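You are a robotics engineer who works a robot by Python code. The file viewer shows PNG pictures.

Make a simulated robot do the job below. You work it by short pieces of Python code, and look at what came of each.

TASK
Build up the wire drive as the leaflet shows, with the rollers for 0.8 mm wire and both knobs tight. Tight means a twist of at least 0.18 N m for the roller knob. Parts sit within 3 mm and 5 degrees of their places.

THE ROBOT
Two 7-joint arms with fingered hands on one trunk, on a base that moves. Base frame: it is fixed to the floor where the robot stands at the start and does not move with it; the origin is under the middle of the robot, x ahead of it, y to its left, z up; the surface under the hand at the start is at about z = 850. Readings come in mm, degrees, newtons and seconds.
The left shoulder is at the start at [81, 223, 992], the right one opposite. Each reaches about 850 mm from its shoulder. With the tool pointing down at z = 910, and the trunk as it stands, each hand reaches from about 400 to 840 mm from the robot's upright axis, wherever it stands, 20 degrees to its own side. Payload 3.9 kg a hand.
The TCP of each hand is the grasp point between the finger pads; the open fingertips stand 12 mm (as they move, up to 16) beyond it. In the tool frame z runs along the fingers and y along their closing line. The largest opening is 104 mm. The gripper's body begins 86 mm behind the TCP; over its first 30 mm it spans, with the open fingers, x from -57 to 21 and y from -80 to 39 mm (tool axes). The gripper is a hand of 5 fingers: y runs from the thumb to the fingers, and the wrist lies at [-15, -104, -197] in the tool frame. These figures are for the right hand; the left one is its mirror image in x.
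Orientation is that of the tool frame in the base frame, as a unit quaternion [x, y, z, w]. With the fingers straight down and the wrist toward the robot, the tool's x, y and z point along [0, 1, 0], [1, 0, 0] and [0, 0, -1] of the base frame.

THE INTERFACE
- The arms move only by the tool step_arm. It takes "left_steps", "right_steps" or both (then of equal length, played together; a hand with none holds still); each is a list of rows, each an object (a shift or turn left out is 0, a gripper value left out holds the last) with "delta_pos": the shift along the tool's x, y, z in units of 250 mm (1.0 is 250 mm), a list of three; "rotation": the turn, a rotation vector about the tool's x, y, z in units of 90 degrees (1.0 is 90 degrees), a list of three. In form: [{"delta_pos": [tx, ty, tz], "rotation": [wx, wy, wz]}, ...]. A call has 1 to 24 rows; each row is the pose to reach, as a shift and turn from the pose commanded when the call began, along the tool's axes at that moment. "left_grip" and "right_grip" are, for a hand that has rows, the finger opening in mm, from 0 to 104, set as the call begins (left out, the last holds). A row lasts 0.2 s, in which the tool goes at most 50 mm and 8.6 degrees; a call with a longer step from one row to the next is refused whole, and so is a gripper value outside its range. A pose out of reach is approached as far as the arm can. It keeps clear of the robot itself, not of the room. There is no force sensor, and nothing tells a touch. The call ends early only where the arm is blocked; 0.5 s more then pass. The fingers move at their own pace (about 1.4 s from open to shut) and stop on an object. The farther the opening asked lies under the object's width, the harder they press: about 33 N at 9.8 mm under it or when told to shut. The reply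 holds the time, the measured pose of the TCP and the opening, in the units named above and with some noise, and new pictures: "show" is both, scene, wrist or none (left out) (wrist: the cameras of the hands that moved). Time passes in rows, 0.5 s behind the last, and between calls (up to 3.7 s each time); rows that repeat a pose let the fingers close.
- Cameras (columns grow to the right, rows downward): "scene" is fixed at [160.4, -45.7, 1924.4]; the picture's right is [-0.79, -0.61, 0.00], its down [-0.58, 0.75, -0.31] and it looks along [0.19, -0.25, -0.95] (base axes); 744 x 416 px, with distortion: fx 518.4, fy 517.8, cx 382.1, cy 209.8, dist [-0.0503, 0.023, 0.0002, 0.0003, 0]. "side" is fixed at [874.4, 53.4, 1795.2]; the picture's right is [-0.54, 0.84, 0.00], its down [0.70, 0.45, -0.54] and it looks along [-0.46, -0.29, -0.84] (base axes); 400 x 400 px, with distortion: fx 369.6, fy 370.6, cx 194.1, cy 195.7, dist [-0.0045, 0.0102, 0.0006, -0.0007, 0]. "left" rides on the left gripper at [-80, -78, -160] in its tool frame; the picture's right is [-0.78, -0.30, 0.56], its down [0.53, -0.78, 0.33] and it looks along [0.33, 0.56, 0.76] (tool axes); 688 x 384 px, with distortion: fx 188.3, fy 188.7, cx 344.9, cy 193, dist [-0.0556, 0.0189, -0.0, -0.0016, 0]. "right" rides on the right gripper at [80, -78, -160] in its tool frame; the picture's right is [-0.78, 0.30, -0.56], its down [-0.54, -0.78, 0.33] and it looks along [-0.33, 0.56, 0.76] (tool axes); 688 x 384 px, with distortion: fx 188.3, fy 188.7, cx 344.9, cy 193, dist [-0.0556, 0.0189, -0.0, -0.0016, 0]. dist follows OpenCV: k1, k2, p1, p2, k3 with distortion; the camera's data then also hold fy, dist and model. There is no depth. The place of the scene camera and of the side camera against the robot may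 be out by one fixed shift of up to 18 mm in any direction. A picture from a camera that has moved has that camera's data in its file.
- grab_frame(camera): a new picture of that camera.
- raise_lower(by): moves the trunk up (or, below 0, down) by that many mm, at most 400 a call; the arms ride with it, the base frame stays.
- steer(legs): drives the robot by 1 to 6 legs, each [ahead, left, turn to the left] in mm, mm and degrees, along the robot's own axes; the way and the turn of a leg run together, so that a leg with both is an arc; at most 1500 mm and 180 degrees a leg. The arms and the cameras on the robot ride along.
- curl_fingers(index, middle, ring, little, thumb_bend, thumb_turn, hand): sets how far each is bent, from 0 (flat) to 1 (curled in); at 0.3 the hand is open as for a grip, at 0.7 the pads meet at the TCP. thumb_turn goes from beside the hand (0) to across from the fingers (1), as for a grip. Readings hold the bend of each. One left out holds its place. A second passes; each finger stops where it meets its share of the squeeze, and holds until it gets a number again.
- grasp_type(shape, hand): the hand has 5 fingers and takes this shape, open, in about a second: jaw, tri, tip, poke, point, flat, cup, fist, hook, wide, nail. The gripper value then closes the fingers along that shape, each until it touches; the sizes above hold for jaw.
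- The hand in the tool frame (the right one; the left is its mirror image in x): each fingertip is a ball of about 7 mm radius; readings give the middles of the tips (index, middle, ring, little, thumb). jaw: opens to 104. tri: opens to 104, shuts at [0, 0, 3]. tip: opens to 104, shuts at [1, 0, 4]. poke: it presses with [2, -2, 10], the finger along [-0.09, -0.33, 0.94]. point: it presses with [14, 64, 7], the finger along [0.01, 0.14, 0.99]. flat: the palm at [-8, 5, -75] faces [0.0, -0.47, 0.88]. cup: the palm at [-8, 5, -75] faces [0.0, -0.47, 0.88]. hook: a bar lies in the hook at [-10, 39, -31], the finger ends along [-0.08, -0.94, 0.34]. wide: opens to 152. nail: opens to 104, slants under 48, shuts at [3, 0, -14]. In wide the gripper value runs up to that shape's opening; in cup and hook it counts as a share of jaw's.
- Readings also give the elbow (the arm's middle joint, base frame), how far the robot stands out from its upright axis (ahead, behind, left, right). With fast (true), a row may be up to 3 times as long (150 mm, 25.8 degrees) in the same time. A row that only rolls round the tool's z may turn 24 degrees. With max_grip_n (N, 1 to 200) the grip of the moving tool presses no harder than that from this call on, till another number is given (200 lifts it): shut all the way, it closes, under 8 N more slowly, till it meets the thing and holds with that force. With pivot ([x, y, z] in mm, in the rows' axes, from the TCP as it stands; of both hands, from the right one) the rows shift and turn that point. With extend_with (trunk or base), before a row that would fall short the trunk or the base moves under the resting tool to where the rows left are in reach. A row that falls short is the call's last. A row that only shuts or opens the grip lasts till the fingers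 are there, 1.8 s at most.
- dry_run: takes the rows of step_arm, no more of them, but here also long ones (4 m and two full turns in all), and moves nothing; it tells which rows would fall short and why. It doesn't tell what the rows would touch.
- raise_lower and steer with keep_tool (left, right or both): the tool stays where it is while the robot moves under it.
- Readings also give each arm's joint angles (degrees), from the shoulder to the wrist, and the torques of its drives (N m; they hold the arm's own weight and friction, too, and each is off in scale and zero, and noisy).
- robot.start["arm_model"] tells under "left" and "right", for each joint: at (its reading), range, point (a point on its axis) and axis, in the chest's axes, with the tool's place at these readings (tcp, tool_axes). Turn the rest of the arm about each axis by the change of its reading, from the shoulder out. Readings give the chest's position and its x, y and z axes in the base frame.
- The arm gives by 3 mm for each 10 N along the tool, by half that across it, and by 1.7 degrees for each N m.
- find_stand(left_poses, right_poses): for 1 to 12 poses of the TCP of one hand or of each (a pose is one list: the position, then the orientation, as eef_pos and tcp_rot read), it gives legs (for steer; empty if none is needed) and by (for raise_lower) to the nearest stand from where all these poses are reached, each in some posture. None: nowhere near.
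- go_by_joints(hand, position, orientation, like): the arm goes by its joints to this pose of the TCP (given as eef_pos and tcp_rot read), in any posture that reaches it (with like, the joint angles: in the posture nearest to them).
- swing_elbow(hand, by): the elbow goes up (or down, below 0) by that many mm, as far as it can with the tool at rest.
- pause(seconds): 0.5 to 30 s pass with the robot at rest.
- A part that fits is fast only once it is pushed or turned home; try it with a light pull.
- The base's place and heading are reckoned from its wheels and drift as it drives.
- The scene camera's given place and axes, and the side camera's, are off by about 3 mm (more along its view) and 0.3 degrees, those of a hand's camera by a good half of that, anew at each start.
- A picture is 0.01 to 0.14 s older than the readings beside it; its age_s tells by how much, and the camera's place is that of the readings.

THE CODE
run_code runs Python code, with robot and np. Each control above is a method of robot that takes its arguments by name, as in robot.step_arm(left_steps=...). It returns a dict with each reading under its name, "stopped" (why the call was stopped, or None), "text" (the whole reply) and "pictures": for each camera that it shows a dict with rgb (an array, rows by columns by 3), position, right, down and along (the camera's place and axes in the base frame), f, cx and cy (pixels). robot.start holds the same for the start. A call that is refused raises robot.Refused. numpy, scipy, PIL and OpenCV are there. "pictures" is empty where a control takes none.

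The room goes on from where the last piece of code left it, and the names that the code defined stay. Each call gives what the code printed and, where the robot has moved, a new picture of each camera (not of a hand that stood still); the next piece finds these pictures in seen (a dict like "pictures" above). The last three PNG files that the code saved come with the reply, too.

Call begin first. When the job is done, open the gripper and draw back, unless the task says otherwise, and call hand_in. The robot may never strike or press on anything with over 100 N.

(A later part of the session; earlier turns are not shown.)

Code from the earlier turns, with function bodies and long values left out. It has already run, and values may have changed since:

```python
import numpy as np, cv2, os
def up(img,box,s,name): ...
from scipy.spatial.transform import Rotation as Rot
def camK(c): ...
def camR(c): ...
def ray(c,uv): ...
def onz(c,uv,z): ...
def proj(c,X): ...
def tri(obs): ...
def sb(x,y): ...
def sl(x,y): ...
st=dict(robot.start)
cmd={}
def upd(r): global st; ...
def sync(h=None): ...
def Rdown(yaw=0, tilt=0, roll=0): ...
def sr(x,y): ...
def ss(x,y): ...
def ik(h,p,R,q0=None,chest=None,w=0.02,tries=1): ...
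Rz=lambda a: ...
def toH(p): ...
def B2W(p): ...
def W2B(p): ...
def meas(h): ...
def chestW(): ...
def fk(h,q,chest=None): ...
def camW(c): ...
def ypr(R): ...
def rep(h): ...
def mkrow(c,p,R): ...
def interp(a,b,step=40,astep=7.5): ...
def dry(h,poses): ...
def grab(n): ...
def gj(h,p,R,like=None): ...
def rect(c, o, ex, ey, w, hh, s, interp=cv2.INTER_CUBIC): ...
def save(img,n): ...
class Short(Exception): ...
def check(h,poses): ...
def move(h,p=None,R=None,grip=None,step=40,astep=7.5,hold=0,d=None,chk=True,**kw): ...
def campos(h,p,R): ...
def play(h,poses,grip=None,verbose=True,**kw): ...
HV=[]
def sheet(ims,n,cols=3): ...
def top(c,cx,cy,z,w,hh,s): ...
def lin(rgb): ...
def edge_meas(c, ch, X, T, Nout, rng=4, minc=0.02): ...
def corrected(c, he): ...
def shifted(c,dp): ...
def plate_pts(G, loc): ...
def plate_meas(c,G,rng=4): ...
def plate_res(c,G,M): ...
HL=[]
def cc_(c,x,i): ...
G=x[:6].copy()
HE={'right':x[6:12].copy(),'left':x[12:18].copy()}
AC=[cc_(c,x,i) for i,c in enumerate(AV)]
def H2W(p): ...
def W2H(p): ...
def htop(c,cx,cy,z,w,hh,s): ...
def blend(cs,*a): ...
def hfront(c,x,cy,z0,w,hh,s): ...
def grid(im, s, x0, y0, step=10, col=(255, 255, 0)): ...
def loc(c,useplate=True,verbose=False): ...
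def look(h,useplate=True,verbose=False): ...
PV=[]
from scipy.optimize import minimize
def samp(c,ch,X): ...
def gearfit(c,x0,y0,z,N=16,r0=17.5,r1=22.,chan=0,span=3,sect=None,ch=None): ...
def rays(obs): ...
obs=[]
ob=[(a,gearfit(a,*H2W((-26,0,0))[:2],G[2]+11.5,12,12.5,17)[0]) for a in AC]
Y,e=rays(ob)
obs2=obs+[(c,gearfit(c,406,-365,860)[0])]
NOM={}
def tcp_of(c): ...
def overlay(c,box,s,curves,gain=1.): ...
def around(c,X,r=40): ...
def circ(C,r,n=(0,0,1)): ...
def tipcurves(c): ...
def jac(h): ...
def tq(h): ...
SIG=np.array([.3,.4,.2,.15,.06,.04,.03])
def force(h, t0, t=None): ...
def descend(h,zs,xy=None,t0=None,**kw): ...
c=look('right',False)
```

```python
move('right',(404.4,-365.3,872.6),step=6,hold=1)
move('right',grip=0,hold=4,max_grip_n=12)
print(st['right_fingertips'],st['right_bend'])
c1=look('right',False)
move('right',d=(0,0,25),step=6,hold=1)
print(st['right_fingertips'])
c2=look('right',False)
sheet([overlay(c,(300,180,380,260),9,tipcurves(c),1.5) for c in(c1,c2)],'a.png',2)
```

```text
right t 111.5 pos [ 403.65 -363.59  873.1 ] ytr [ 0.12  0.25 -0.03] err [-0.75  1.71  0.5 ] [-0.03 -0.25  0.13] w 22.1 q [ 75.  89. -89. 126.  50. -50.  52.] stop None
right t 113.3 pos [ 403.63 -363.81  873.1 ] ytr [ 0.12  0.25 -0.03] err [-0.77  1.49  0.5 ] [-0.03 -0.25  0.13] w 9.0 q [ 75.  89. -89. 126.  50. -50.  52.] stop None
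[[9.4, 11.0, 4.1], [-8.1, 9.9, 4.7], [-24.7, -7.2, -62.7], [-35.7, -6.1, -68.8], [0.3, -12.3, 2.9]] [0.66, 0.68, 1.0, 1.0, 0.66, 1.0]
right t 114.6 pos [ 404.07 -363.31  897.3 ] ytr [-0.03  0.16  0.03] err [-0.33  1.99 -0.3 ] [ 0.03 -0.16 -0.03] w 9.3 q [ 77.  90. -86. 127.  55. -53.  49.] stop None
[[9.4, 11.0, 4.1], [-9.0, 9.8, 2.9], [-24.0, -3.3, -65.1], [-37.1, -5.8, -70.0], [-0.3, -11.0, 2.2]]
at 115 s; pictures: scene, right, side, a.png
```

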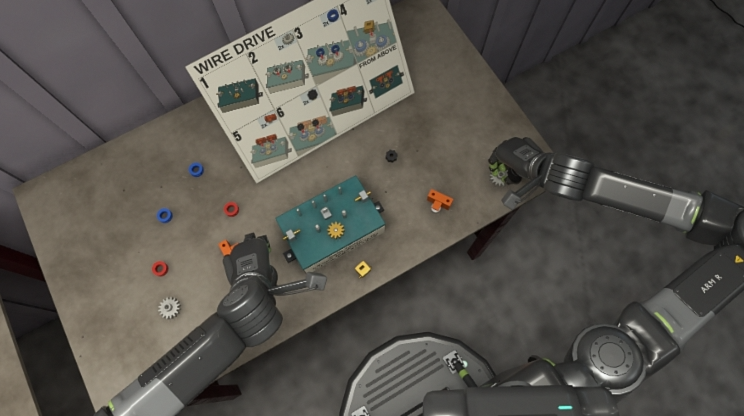

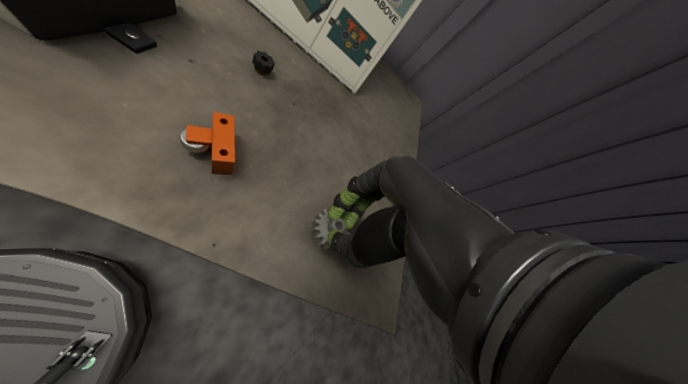

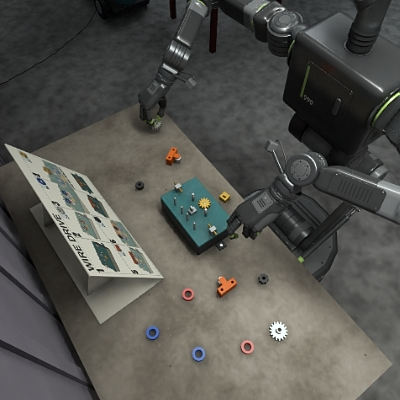

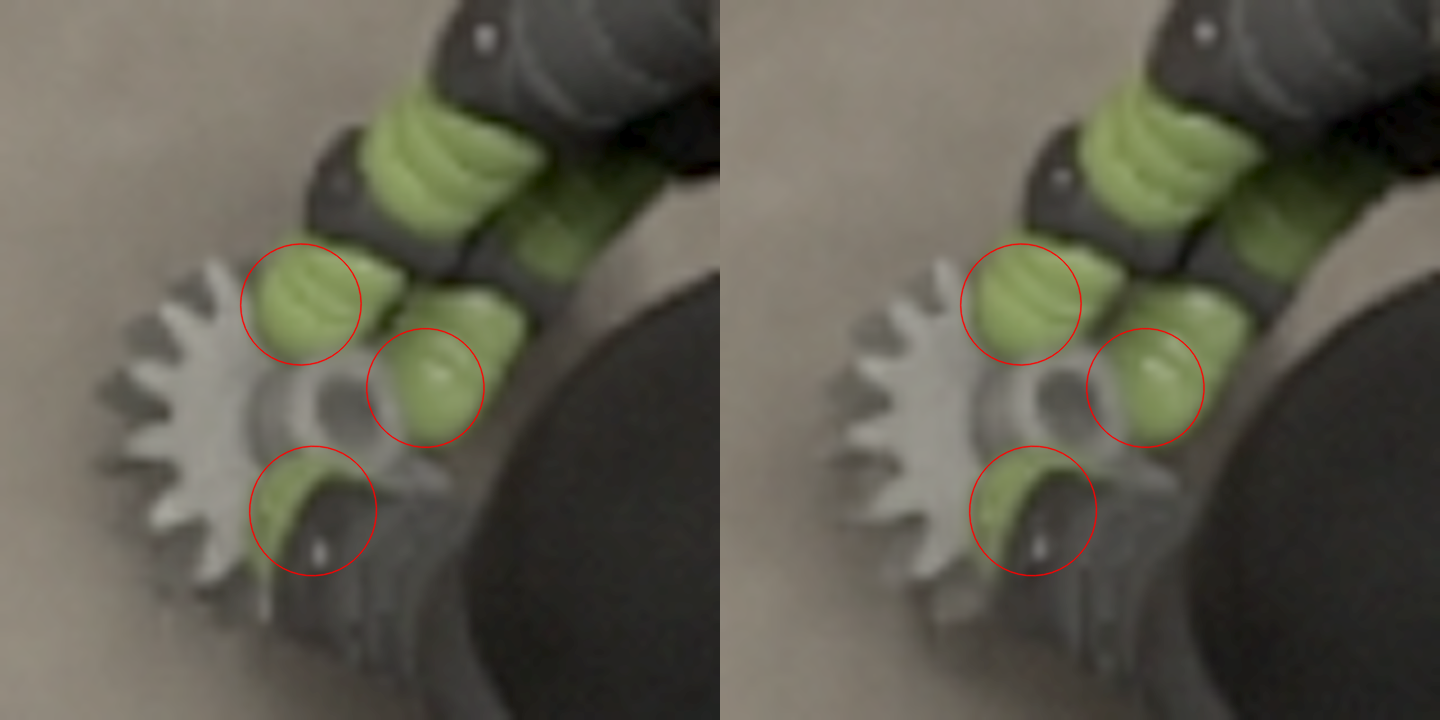

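```python
move('left',(500,150,1010),Rdown(-20,15),grip=10)
move('left',(575,105,990),Rdown(-30,35),hold=1)
SH={'R':H2W((-7.9,-30,0)),'L':H2W((-7.9,30,0))};print(SH)
move('right',(404,-365,990),step=20)
move('right',(SH['R'][0]-1,SH['R'][1]-1,990),Rdown(31.8),step=25,astep=4)
move('right',(SH['R'][0]-1,SH['R'][1]-1,974),step=6,hold=2)
cr=look('right',True,True);cl=look('left',True,True)
def shaftcurves(k):
    return [(circ(SH[k]+[0,0,36],4),(255,255,0)),(circ(SH[k],4),(255,255,0))]
X=cmd['right'][0]+[0,0,-12]
sheet([overlay(c,around(c,X,50),7,shaftcurves('R'),1.4) for c in(cr,cl)],'a.png',2)
```

```text
left t 115.8 pos [ 500.31  150.22 1008.6 ] ytr [-19.98  15.12   0.1 ] err [ 0.31  0.22 -1.4 ] [ 0.05 -0.14  0.01] w 11.4 q [ 115.   53. -112.  123. -130.   50. -112.] stop None
left t 117.1 pos [576.38 104.68 989.9 ] ytr [-30.04  35.03  -0.02] err [ 1.38 -0.32 -0.1 ] [-0.03 -0.01 -0.04] w 8.0 q [  89.   50.  -96.  111. -164.   32. -105.] stop None
{'R': array([482.81, -27.88, 908.2 ]), 'L': array([482.31,  32.12, 908.2 ])}
right t 118.6 pos [ 403.06 -364.26  991.2 ] ytr [ 0.12  0.03 -0.16] err [-0.94  0.74  1.2 ] [-0.16 -0.03  0.13] w 1.2 q [ 89.  91. -78. 128.  71. -67.  41.] stop None
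right t 122.6 pos [481.93 -29.5  991.  ] ytr [31.79  0.09  0.07] err [ 0.12 -0.62  1.  ] [ 0.11 -0.04 -0.01] w 0.1 q [ 92.  35. -82. 111.  65. -71.  48.] stop None
right t 123.7 pos [481.05 -28.13 975.  ] ytr [31.71  0.09  0.07] err [-0.77  0.74  1.  ] [ 0.11 -0.04 -0.09] w 0.1 q [ 90.  35. -83. 111.  63. -70.  49.] stop None
loc 99 [-0.55 -0.51 -0.13 -0.06  0.06 -0.  ]
loc 81 [-0.26  3.03 -0.26  0.03 -0.03  0.03]
at 124 s; pictures: scene, right, left, side, a.png
```

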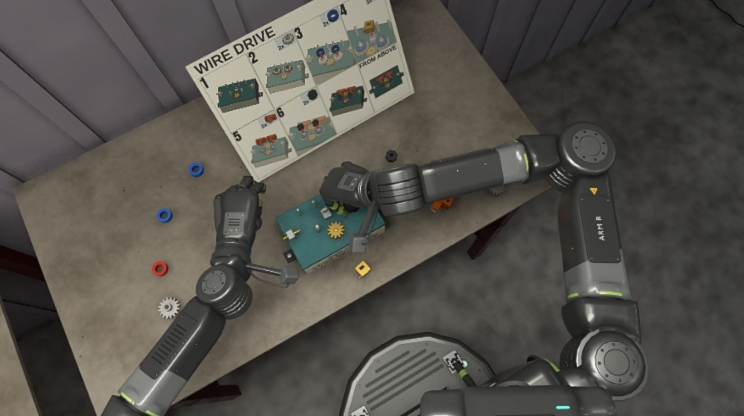

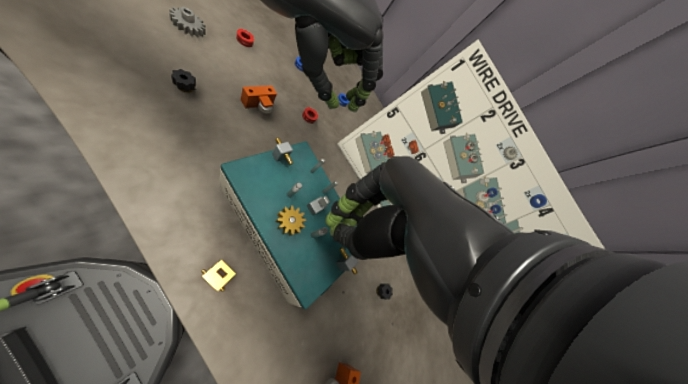

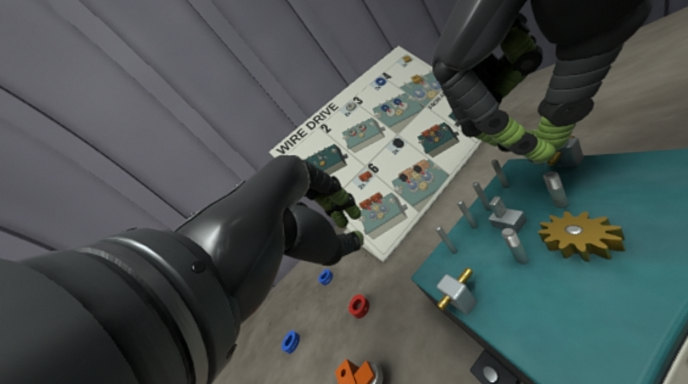

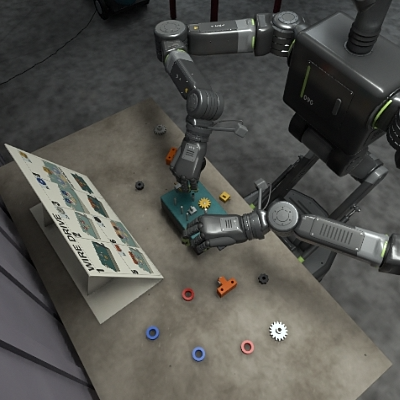

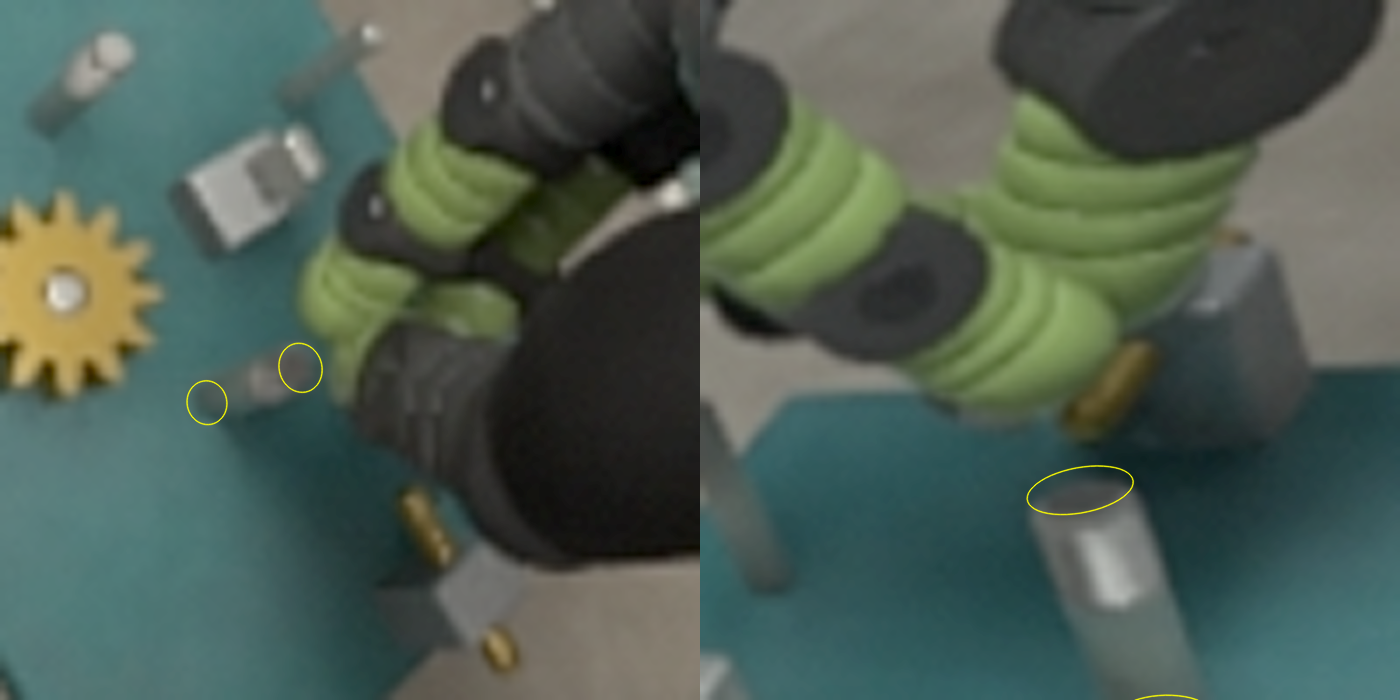

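```python
def upright(c,X,w=120,hh=90,s=6,zdir=(0,0,1)):
    # virtual view, aimed at X, upright; s px per mm at X
    X=np.array(X,float);d=X-c['position'];d/=np.linalg.norm(d);r=np.cross(d,zdir);r/=np.linalg.norm(r);dn=np.cross(d,r)
    return rect(c,X-r*w/2-dn*hh/2,r,dn,w,hh,s)
def gam(im,g=1.4):return (255*(im/255.)**(1/g)).astype(np.uint8)
im0=upright(cl,cmd['right'][0]+[0,0,25],140,120,5)
ims=[gam(im0)]
for g in(16,30,44):
    move('right',(SH['R'][0]-1,SH['R'][1]-1,985),grip=g,hold=3)
    ims.append(gam(upright(look('left'),cmd['right'][0]+[0,0,25],140,120,5)))
sheet(ims,'a.png',2)
move('right',(410,-380,985),Rdown(0))
move('right',(410,-390,925),Rdown(0),hold=1)
c=look('right',False)
save(grid(top(c,405,-365,861,110,110,7),7,-310,460),'b.png')
```

```text
right t 124.7 pos [480.93 -27.86 986.3 ] ytr [31.71  0.09  0.07] err [-0.88  1.02  1.3 ] [ 0.11 -0.04 -0.09] w 17.1 q [ 91.  34. -82. 111.  64. -71.  48.] stop None
right t 126.1 pos [480.8 -27.8 986.3] ytr [31.71  0.09  0.07] err [-1.01  1.07  1.3 ] [ 0.11 -0.04 -0.09] w 30.5 q [ 91.  34. -82. 111.  64. -71.  48.] stop None
right t 127.5 pos [480.89 -27.76 986.3 ] ytr [31.71  0.09  0.07] err [-0.92  1.11  1.3 ] [ 0.11 -0.04 -0.09] w 44.2 q [ 91.  34. -82. 111.  64. -71.  48.] stop None
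right t 130.3 pos [ 409.54 -377.17  985.2 ] ytr [0.13 0.16 0.03] err [-0.46  2.83  0.2 ] [ 0.03 -0.16  0.13] w 44.0 q [ 85.  91. -76. 125.  71. -64.  38.] stop None
right t 131.2 pos [ 409.32 -387.96  925.8 ] ytr [ 0.12  0.1  -0.06] err [-0.68  2.04  0.8 ] [-0.06 -0.1   0.13] w 44.0 q [ 78.  92. -81. 124.  63. -54.  41.] stop None
at 131 s; pictures: scene, right, side, a.png, b.png
```

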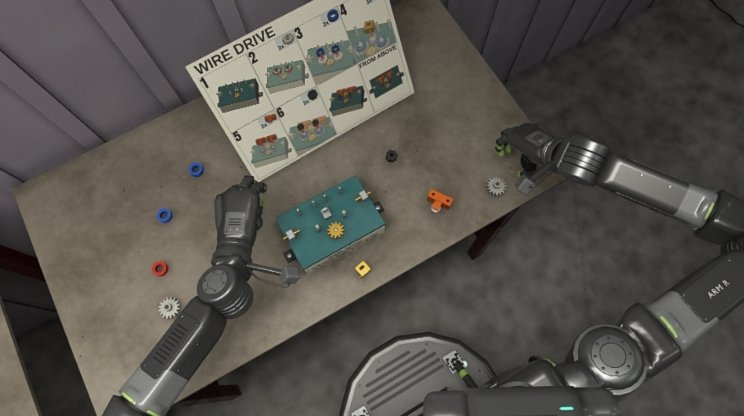

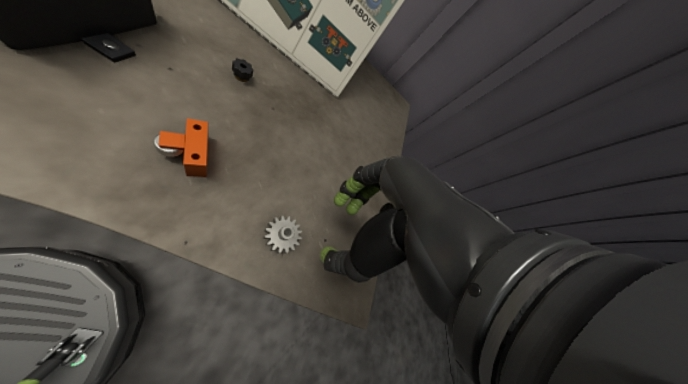

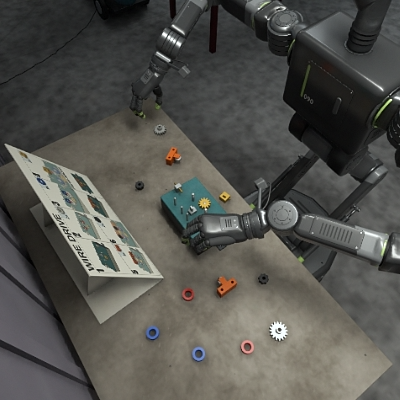

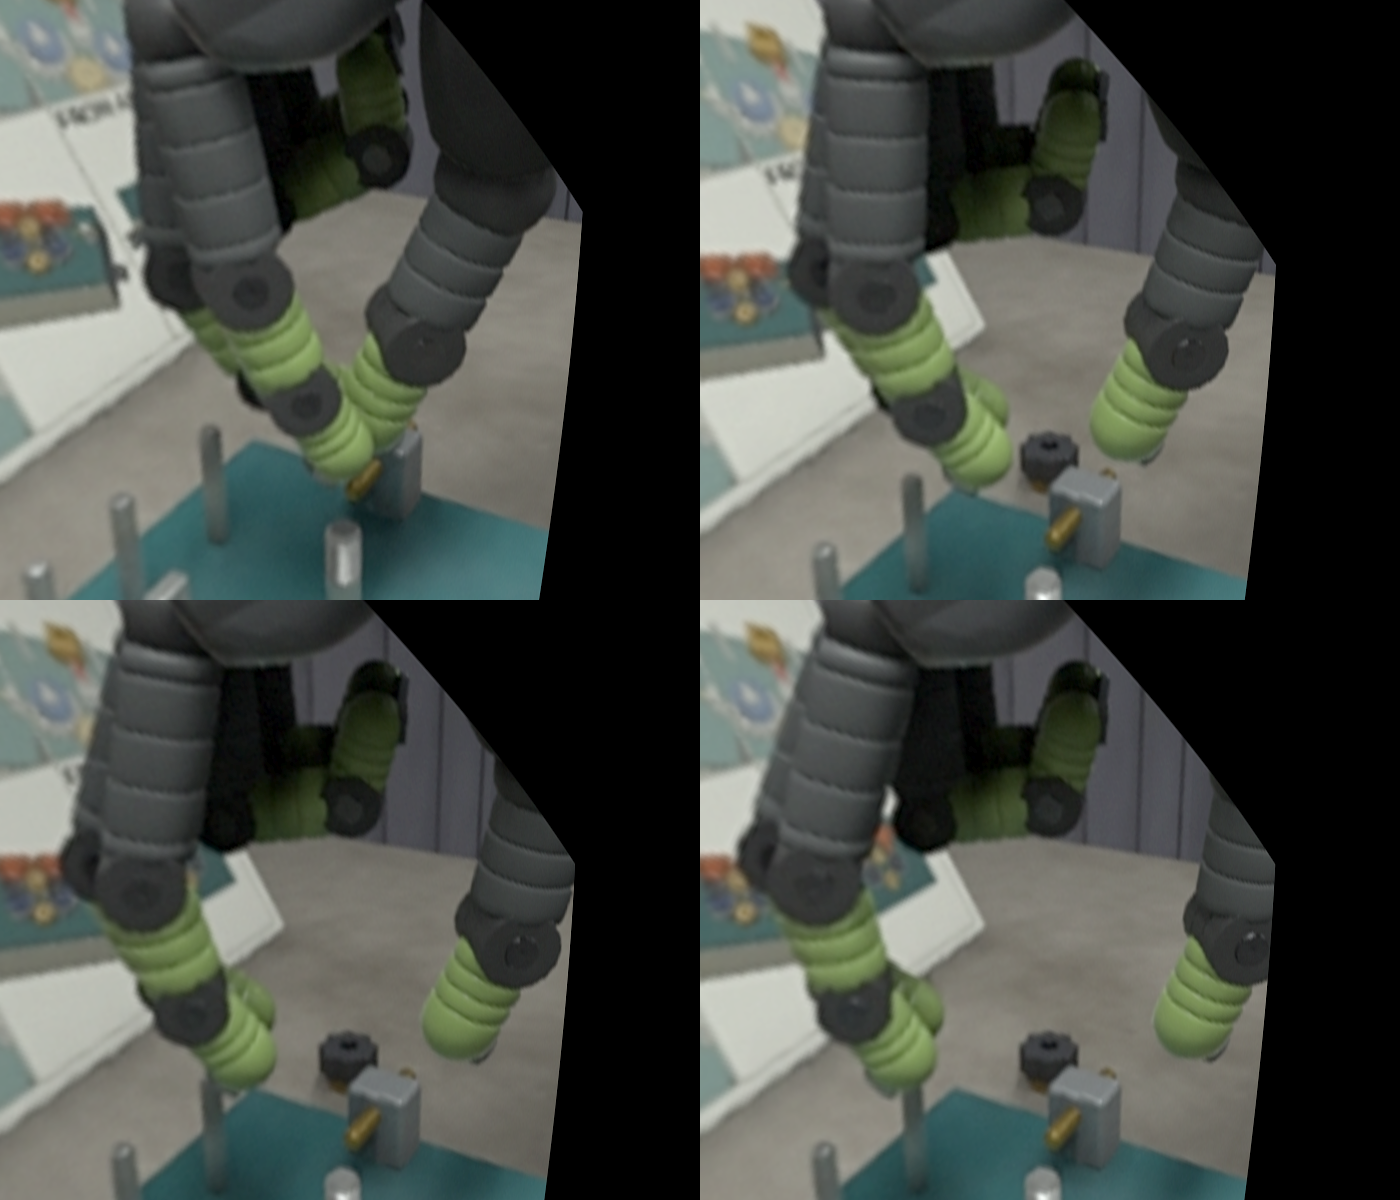

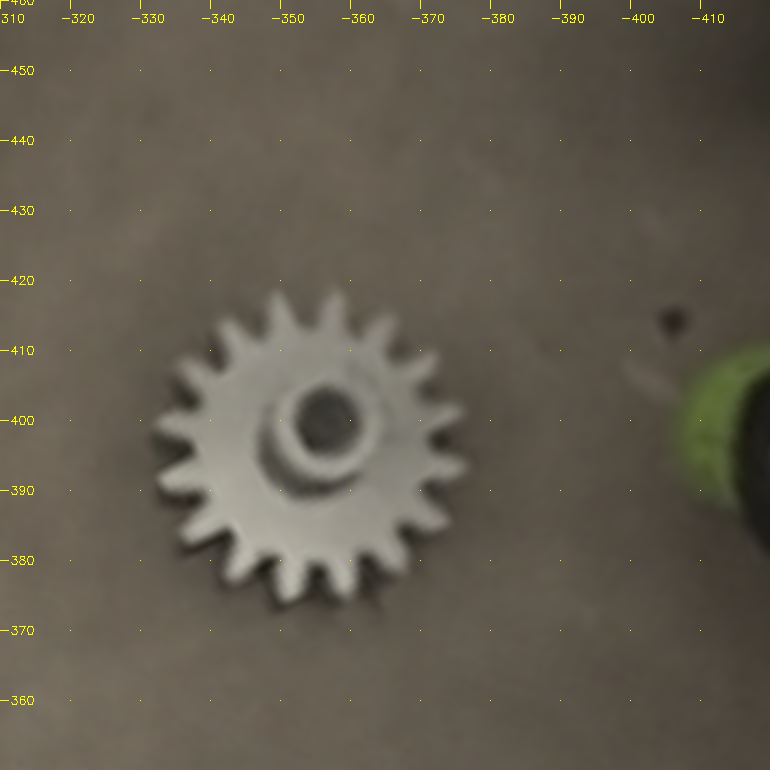

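```python
X,th,q=gearfit(c,396.3,-354.4,861);print(X,th,q)
move('right',(X[0],X[1]-1,900),Rdown(th+11.25),grip=56,hold=2)
move('right',(X[0],X[1]-1,878),step=8,hold=1)
c=look('right',False);X,th,q=gearfit(c,X[0],X[1],861);p,R=tcp_of(c);print(X,th,q,p)
move('right',d=(X[0]-p[0],X[1]-p[1],-8),step=6)
t0=descend('right',[867,865,863.5,862.5,861.5,860.5])
c=look('right',False);print(gearfit(c,X[0],X[1],861),tcp_of(c)[0])
save(overlay(c,(290,170,400,280),8,tipcurves(c),1.5),'a.png')
```

```text
[ 396.38 -354.59  861.  ] -9.114434384773363 0.6580828274435847
right t 132.2 pos [ 396.66 -353.92  901.5 ] ytr [ 1.94  0.09 -0.07] err [0.28 1.67 1.5 ] [-0.06 -0.1  -0.2 ] w 53.4 q [ 74.  90. -83. 128.  55. -53.  48.] stop None
right t 133.2 pos [ 394.69 -354.4   879.5 ] ytr [ 2.1  -0.03  0.16] err [-1.69  1.19  1.5 ] [ 0.16  0.03 -0.04] w 53.4 q [ 72.  90. -85. 128.  51. -50.  51.] stop None
[ 397.28 -354.32  861.  ] -9.34629293230612 0.6444876322277093 [ 396.12 -352.97  879.25]
right t 133.9 pos [ 396.9  -356.63  870.3 ] ytr [ 1.94 -0.09  0.07] err [-0.64  0.32  0.3 ] [ 0.06  0.1  -0.2 ] w 53.4 q [ 71.  89. -86. 127.  49. -49.  52.] stop None
z 867 err [-2.03  0.29  1.6 ] F [0. 0. 0.] w 53.4 [ 6.49  4.1   7.22  0.16 -0.57  0.52  0.04]
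z 865 err [ 0.75 -0.95  0.7 ] F [-1.37  0.69  0.75] w 53.4 [ 7.03  4.6   6.32  1.12 -0.57  0.55  0.1 ]
z 863.5 err [-0.72  1.58  1.3 ] F [-2.85  0.4   1.93] w 53.4 [ 6.57  5.53  6.29  1.47 -0.55  0.46  0.02]
z 862.5 err [-0.13  1.72  0.3 ] F [-1.05  0.32  0.63] w 53.4 [ 6.3   4.55  6.91  0.73 -0.55  0.52  0.05]
z 861.5 err [0.42 0.64 1.1 ] F [-1.43  0.26 -0.31] w 53.4 [ 6.19  4.32  6.34  0.72 -0.47  0.39  0.05]
z 860.5 err [0.71 0.98 1.8 ] F [-3.26  0.47  0.16] w 53.4 [ 5.69  4.25  5.92  1.33 -0.35  0.25  0.08]
(array([ 395.8 , -354.49,  861.  ]), np.float64(-9.195666736169645), np.float64(0.6561321991299749)) [ 397.   -355.54  861.14]
at 137 s; pictures: scene, right, side, a.png
```

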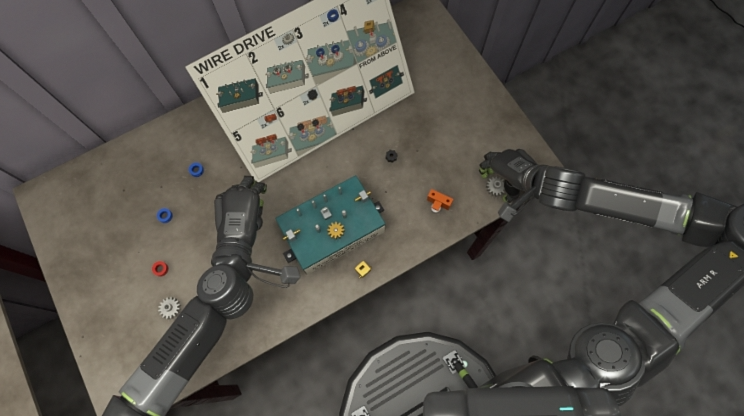

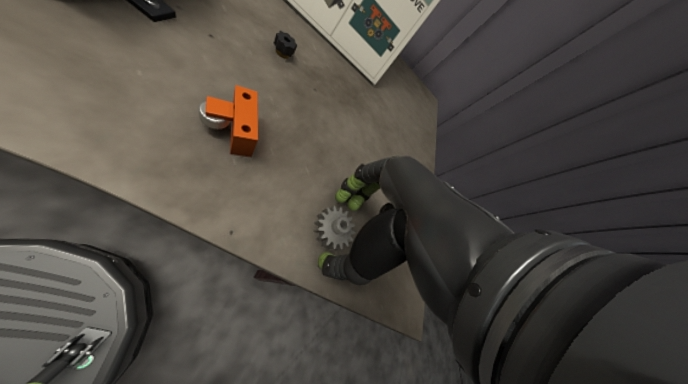

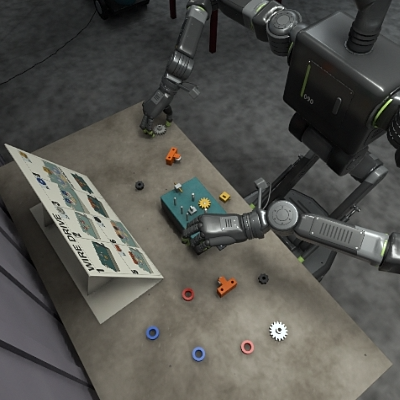

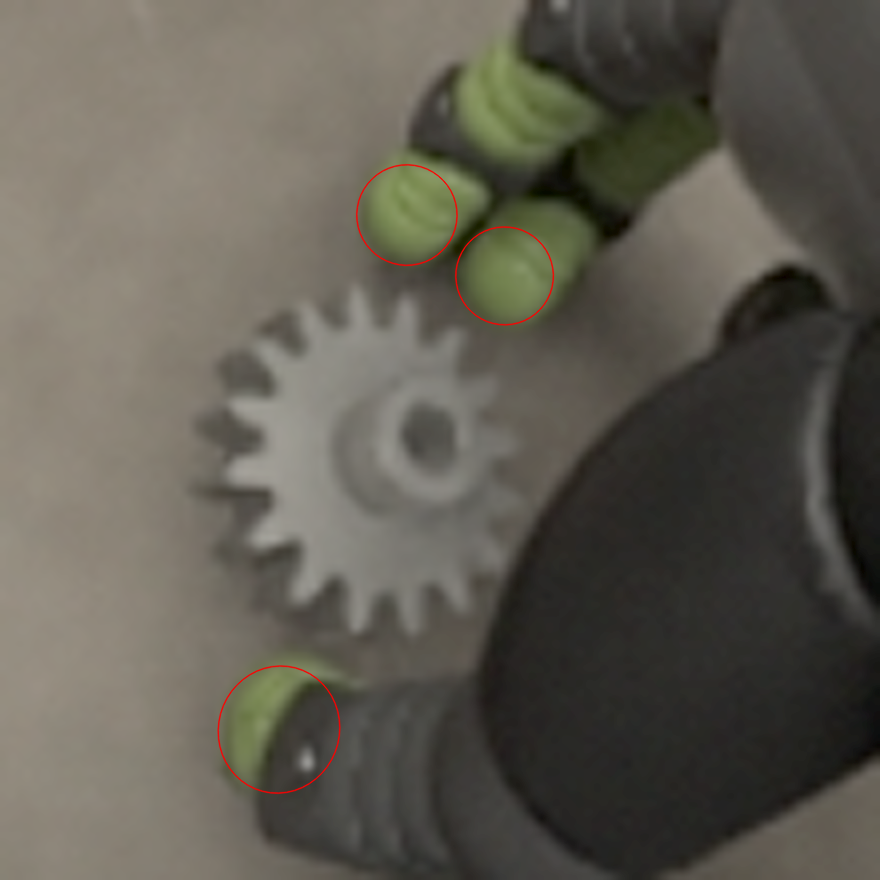

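```python
def inhand_cam(c):
    # camera in a frame that rides with the tool: like W at yaw 0, origin at the TCP
    p,R=NOM[c['hand']];R0=Rdown(0);c2=dict(c);c2['position']=R0.apply(p);c2['right'],c2['down'],c2['along']=(R0*R).as_matrix().T;return c2
def gear_in_hand(h,z=-0.8,x0=0,y0=0):
    c=grab(h);ci=inhand_cam(c);X,th,q=gearfit(ci,x0,y0,z,span=1.5);return X,th,q,c
move('right',d=(-1,1,1.6),step=6,hold=1)
move('right',d=(0,0,-.5),step=6,hold=1)
print(gear_in_hand('right')[:3])
move('right',grip=0,hold=4,max_grip_n=7)
print(gear_in_hand('right')[:3],st['right_fingertips'])
move('right',d=(0,0,4),step=2,hold=1)
ims=[]
for i in range(4):
    X,th,q,c=gear_in_hand('right');print(X,th,q,st['right_width'],np.array(st['right_fingertips'])[[0,1,4]].ravel());ims.append(overlay(c,(300,185,380,265),8,[],1.5))
    upd(robot.pause(seconds=3))
sheet(ims,'a.png',2)
```

```text
right t 137.3 pos [ 396.18 -354.87  861.9 ] ytr [ 2.03 -0.09  0.07] err [-0.36  1.08 -0.2 ] [ 0.06  0.1  -0.1 ] w 53.5 q [ 70.  89. -86. 126.  48. -48.  53.] stop None
right t 137.8 pos [ 395.9  -354.99  861.8 ] ytr [ 2.03 -0.09  0.07] err [-0.64  0.96  0.2 ] [ 0.06  0.1  -0.1 ] w 53.5 q [ 70.  89. -86. 126.  48. -48.  53.] stop None
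(array([ 0.34, -0.28, -0.8 ]), np.float64(11.233968848950418), np.float64(0.6395914281834153))
right t 139.8 pos [ 395.92 -354.76  861.7 ] ytr [ 2.03 -0.09  0.07] err [-0.62  1.19  0.1 ] [ 0.06  0.1  -0.1 ] w 37.0 q [ 70.  89. -86. 126.  48. -48.  53.] stop None
(array([ 0.12, -0.16, -0.8 ]), np.float64(-10.062957347617324), np.float64(0.6569860127662833)) [[9.7, 25.3, 3.2], [-9.5, 24.8, 4.2], [-24.9, -7.2, -64.3], [-35.6, -7.6, -70.1], [-0.1, -26.5, 2.8]]
right t 140.8 pos [ 396.04 -355.58  865.7 ] ytr [ 2.03 -0.09  0.07] err [-0.5   0.37  0.1 ] [ 0.06  0.1  -0.1 ] w 36.1 q [ 70.  89. -86. 127.  48. -48.  53.] stop None
[-0.16  0.13 -0.8 ] -10.865732055418311 0.6554380437030551 36.1 [  9.7  25.3   3.2  -9.5  24.8   4.2  -0.1 -26.5   2.8]
[-0.19  0.05 -0.8 ] -10.848692927758822 0.6517954153590692 36.1 [  9.7  25.3   3.2  -9.5  24.8   4.2  -0.1 -26.5   2.8]
[ 0.31  0.34 -0.8 ] -9.112490666689537 0.6569426748688508 36.5 [  7.5  25.8   5.3  -9.5  24.8   4.2   0.  -26.3   2.8]
[ 0.31  0.6  -0.8 ] -11.123501334251532 0.655872420928212 37.2 [  9.   26.5   4.3  -9.5  24.8   4.2   1.1 -26.2   2.5]
at 153 s; pictures: scene, right, side, a.png
```

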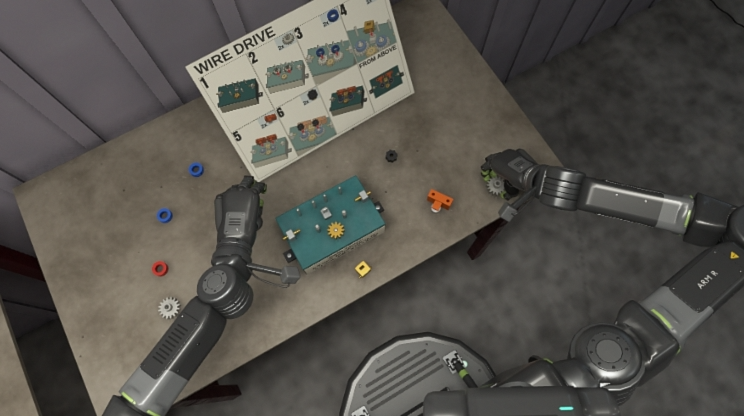

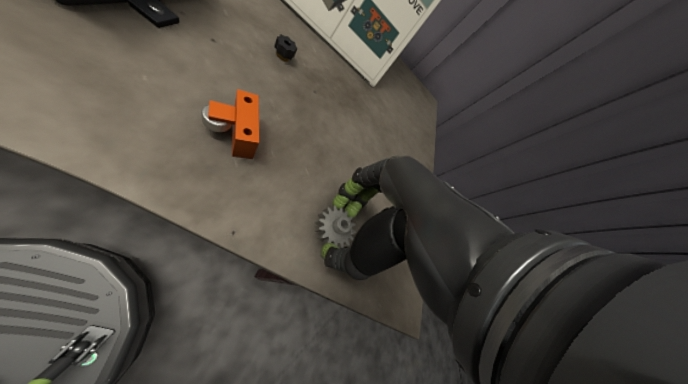

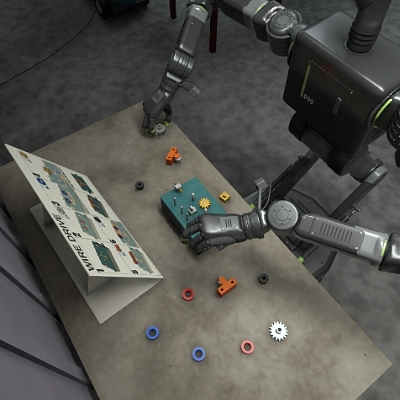

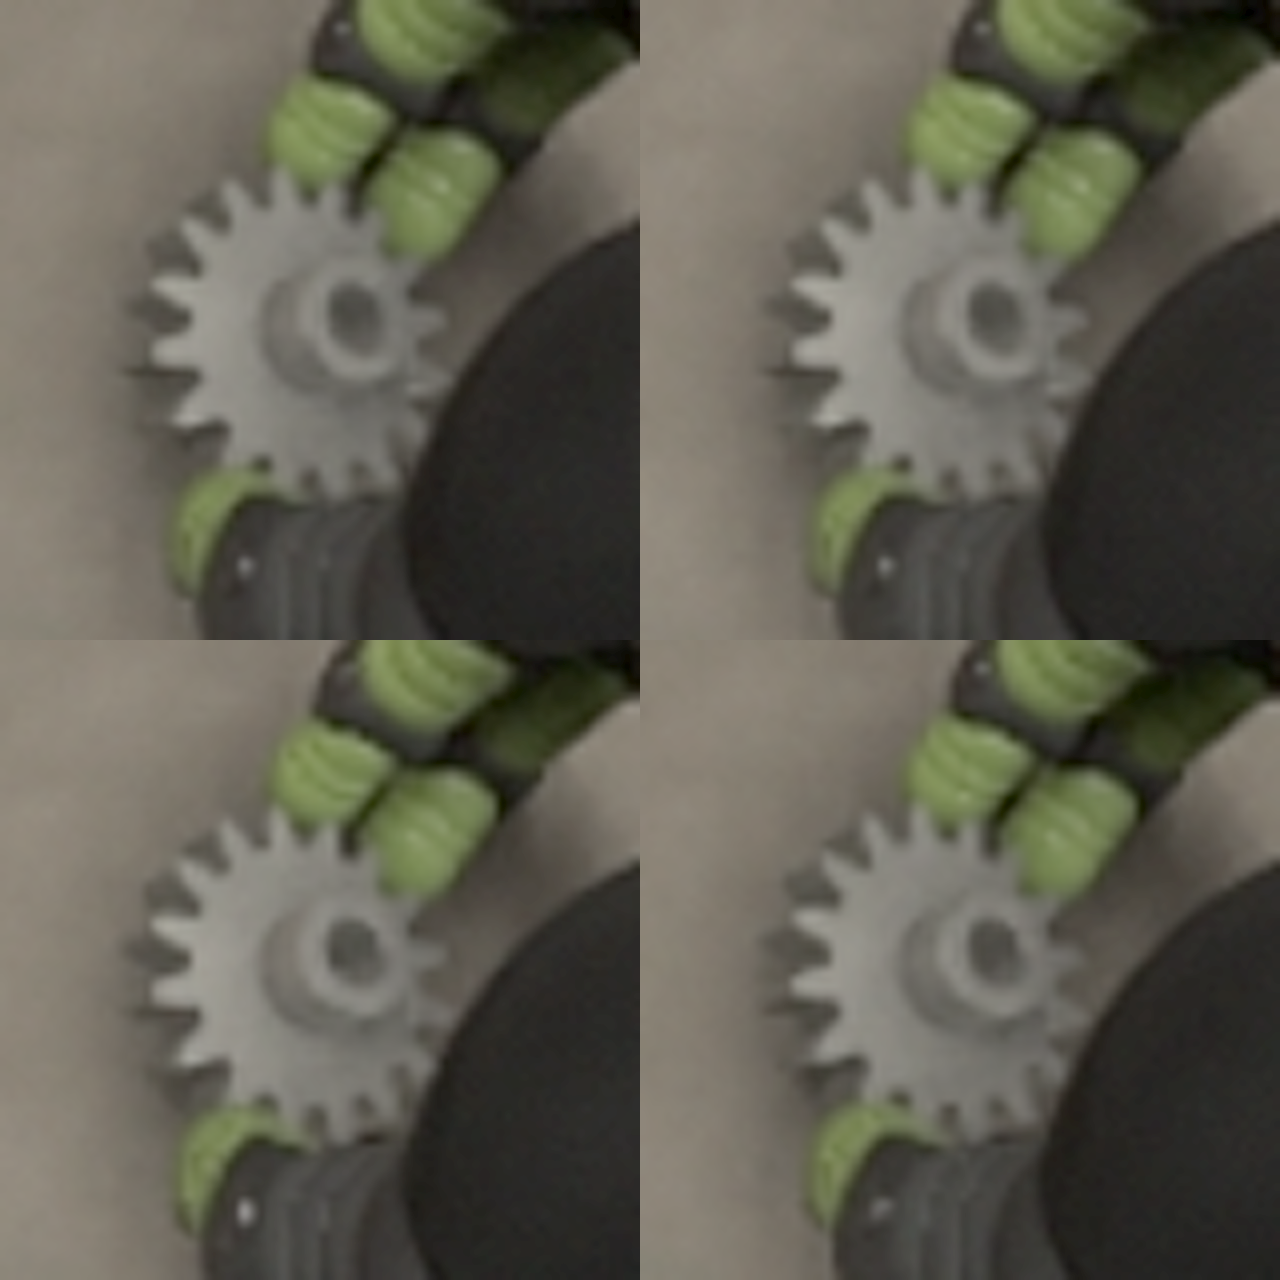

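```python
fr=[]
for i in range(14):
    upd(robot.pause(seconds=0.5))
    X,th,q,c=gear_in_hand('right');fr.append(c);print(st['t'],X,round(th,2),st['right_width'],np.array(st['right_fingertips'])[[0,1,4]].ravel(),st['right_bend'])
sheet([overlay(c,(300,185,380,265),6,[],1.5) for c in fr[::3]+[fr[-1]]],'a.png',3)
```

```text
153.3 [ 0.08  0.23 -0.8 ] -10.59 37.2 [  9.   26.5   4.3  -9.5  24.8   4.2   1.1 -26.2   2.5] [0.56, 0.56, 1.0, 1.0, 0.55, 1.0]
153.8 [ 0.2  0.3 -0.8] -10.56 37.2 [  9.   26.5   4.3  -9.5  24.8   4.2   1.1 -26.2   2.5] [0.56, 0.56, 1.0, 1.0, 0.55, 1.0]
154.3 [ 0.16  0.32 -0.8 ] -10.6 37.2 [  9.   26.5   4.3  -9.5  24.8   4.2   1.1 -26.2   2.5] [0.56, 0.56, 1.0, 1.0, 0.55, 1.0]
154.8 [ 0.2   0.38 -0.8 ] -10.57 37.2 [  9.   26.5   4.3  -9.5  24.8   4.2   1.1 -26.2   2.5] [0.56, 0.56, 1.0, 1.0, 0.55, 1.0]
155.4 [ 0.19  0.31 -0.8 ] -10.59 37.2 [  9.   26.5   4.3  -9.5  24.8   4.2   1.1 -26.2   2.5] [0.56, 0.56, 1.0, 1.0, 0.55, 1.0]
155.9 [ 0.15  0.35 -0.8 ] -10.58 37.2 [  9.   26.5   4.3  -9.5  24.8   4.2   1.1 -26.2   2.5] [0.56, 0.56, 1.0, 1.0, 0.55, 1.0]
156.4 [ 0.25  0.43 -0.8 ] -10.55 37.2 [  9.   26.5   4.3  -9.5  24.8   4.2   1.1 -26.2   2.5] [0.56, 0.56, 1.0, 1.0, 0.55, 1.0]
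156.9 [ 0.17  0.33 -0.8 ] -10.57 37.2 [  9.   26.5   4.3  -9.5  24.8   4.2   1.1 -26.2   2.5] [0.56, 0.56, 1.0, 1.0, 0.55, 1.0]
157.4 [ 0.26  0.47 -0.8 ] -10.59 37.2 [  9.   26.5   4.3  -9.5  24.8   4.2   1.1 -26.2   2.5] [0.56, 0.56, 1.0, 1.0, 0.55, 1.0]
157.9 [ 0.26  0.46 -0.8 ] -10.59 37.2 [  9.   26.5   4.3  -9.5  24.8   4.2   1.1 -26.2   2.5] [0.56, 0.56, 1.0, 1.0, 0.55, 1.0]
158.4 [ 0.29  0.45 -0.8 ] -10.54 37.2 [  9.   26.5   4.3  -9.5  24.8   4.2   1.1 -26.2   2.5] [0.56, 0.56, 1.0, 1.0, 0.55, 1.0]
158.9 [-0.05  0.52 -0.8 ] 10.51 37.5 [  9.   26.5   4.3  -9.5  24.8   4.2   2.1 -25.6   3.5] [0.55, 0.56, 1.0, 1.0, 0.55, 1.0]
159.4 [-0.05  0.55 -0.8 ] 10.52 37.5 [  9.   26.5   4.3  -9.5  24.8   4.2   1.1 -26.2   2.9] [0.55, 0.56, 1.0, 1.0, 0.55, 1.0]
159.9 [ 0.1  0.6 -0.8] 11.12 37.5 [  9.   26.5   4.3  -9.5  24.8   4.2   1.1 -26.2   2.9] [0.55, 0.56, 1.0, 1.0, 0.55, 1.0]
at 160 s; pictures: scene, side, a.png
```

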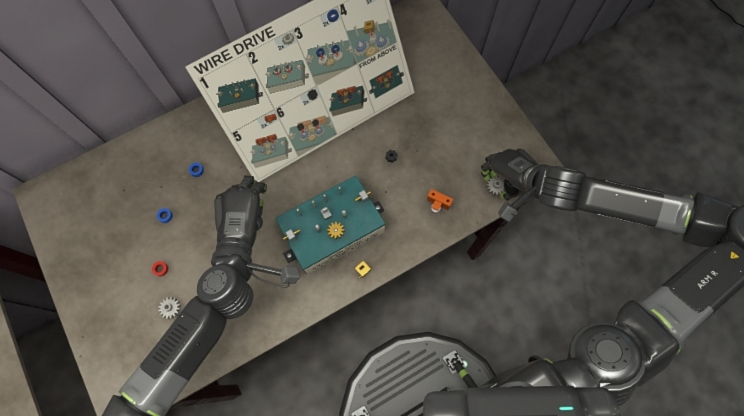

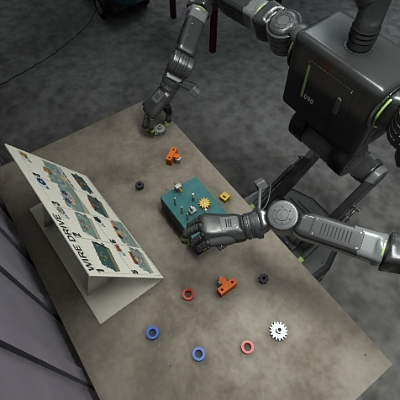

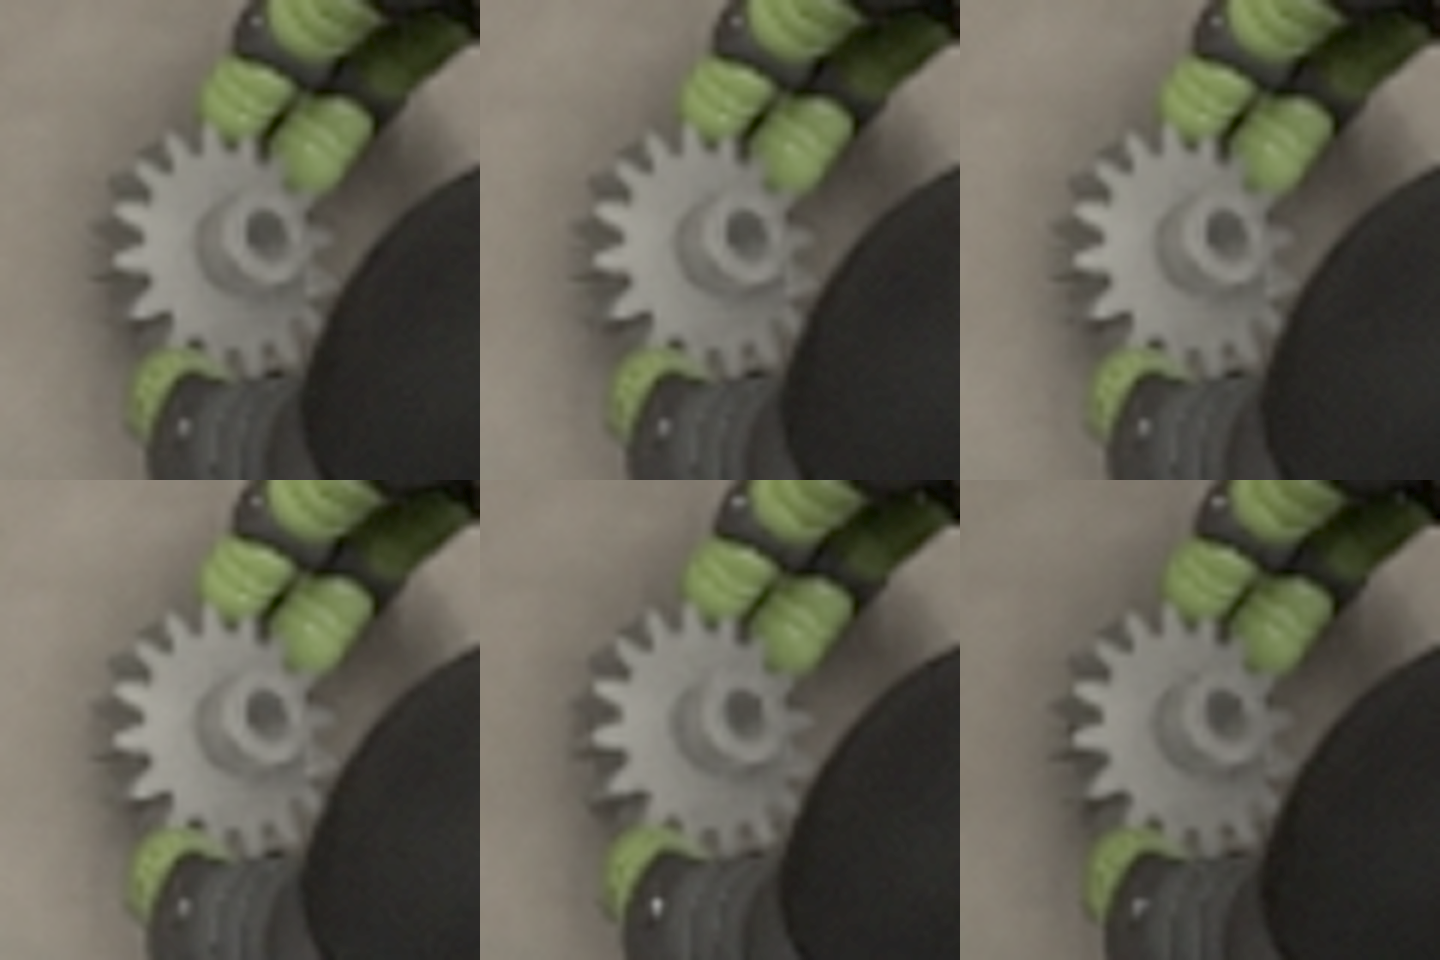

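```python
def darkspot(c,x0,y0,z,r=4.5,chan=None,span=3,sign=1):
    im=lin(c['rgb']);ch=im.mean(2) if chan is None else im[...,chan]
    ph=np.linspace(0,2*np.pi,40,endpoint=False)
    def f(x):
        def ring(rr):return samp(c,ch,np.c_[x[0]+rr*np.cos(ph),x[1]+rr*np.sin(ph),np.full(40,z)])
        d=sign*(ring(r+1.1)-ring(r-1.1))
        return -np.mean(np.sign(d)*np.sqrt(np.abs(d)+1e-3))
    g=np.arange(-span,span+.1,1.)
    b=min((f((x0+a,y0+b)),x0+a,y0+b) for a in g for b in g)
    s=minimize(f,b[1:],method='Nelder-Mead',options=dict(xatol=.02,fatol=1e-5,initial_simplex=np.array(b[1:])+np.array([[0,0],[.5,0],[0,.5]])))
    return np.array([*s.x,z]),-s.fun
ims=[]
for c in [fr[0],fr[6],fr[10],fr[-1],grab('right')]:
    ci=inhand_cam(c);X,th,q=gearfit(ci,0,0,-.8,span=1.5);Hc,qq=darkspot(ci,0,0,11.2);print(X,th,Hc,qq)
    ims.append(grid(gam(top(ci,0,0,11.2,70,70,7)),7,35,35))
c=PV[0];print(gearfit(c,406,-365,861),darkspot(c,406,-365,873))
sheet(ims,'a.png',3)
```

```text
[ 0.08  0.23 -0.8 ] -10.5878719383821 [-0.53  0.89 11.2 ] 0.3939538896083832
[ 0.25  0.43 -0.8 ] -10.552126146695405 [-0.55  0.9  11.2 ] 0.39198336005210876
[ 0.29  0.45 -0.8 ] -10.540182042139252 [-0.54  0.92 11.2 ] 0.3768142759799957
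[ 0.1  0.6 -0.8] 11.121108268378583 [-0.63  1.11 11.2 ] 0.3541432023048401
[ 0.11  0.62 -0.8 ] 11.10889874309158 [-0.65  1.11 11.2 ] 0.37655407190322876
(array([ 405.81, -363.97,  861.  ]), np.float64(-10.781629882333917), np.float64(0.6263587304388947)) (array([ 405.41, -363.72,  873.  ]), np.float64(0.5297409892082214))
at 160 s; pictures: a.png
```

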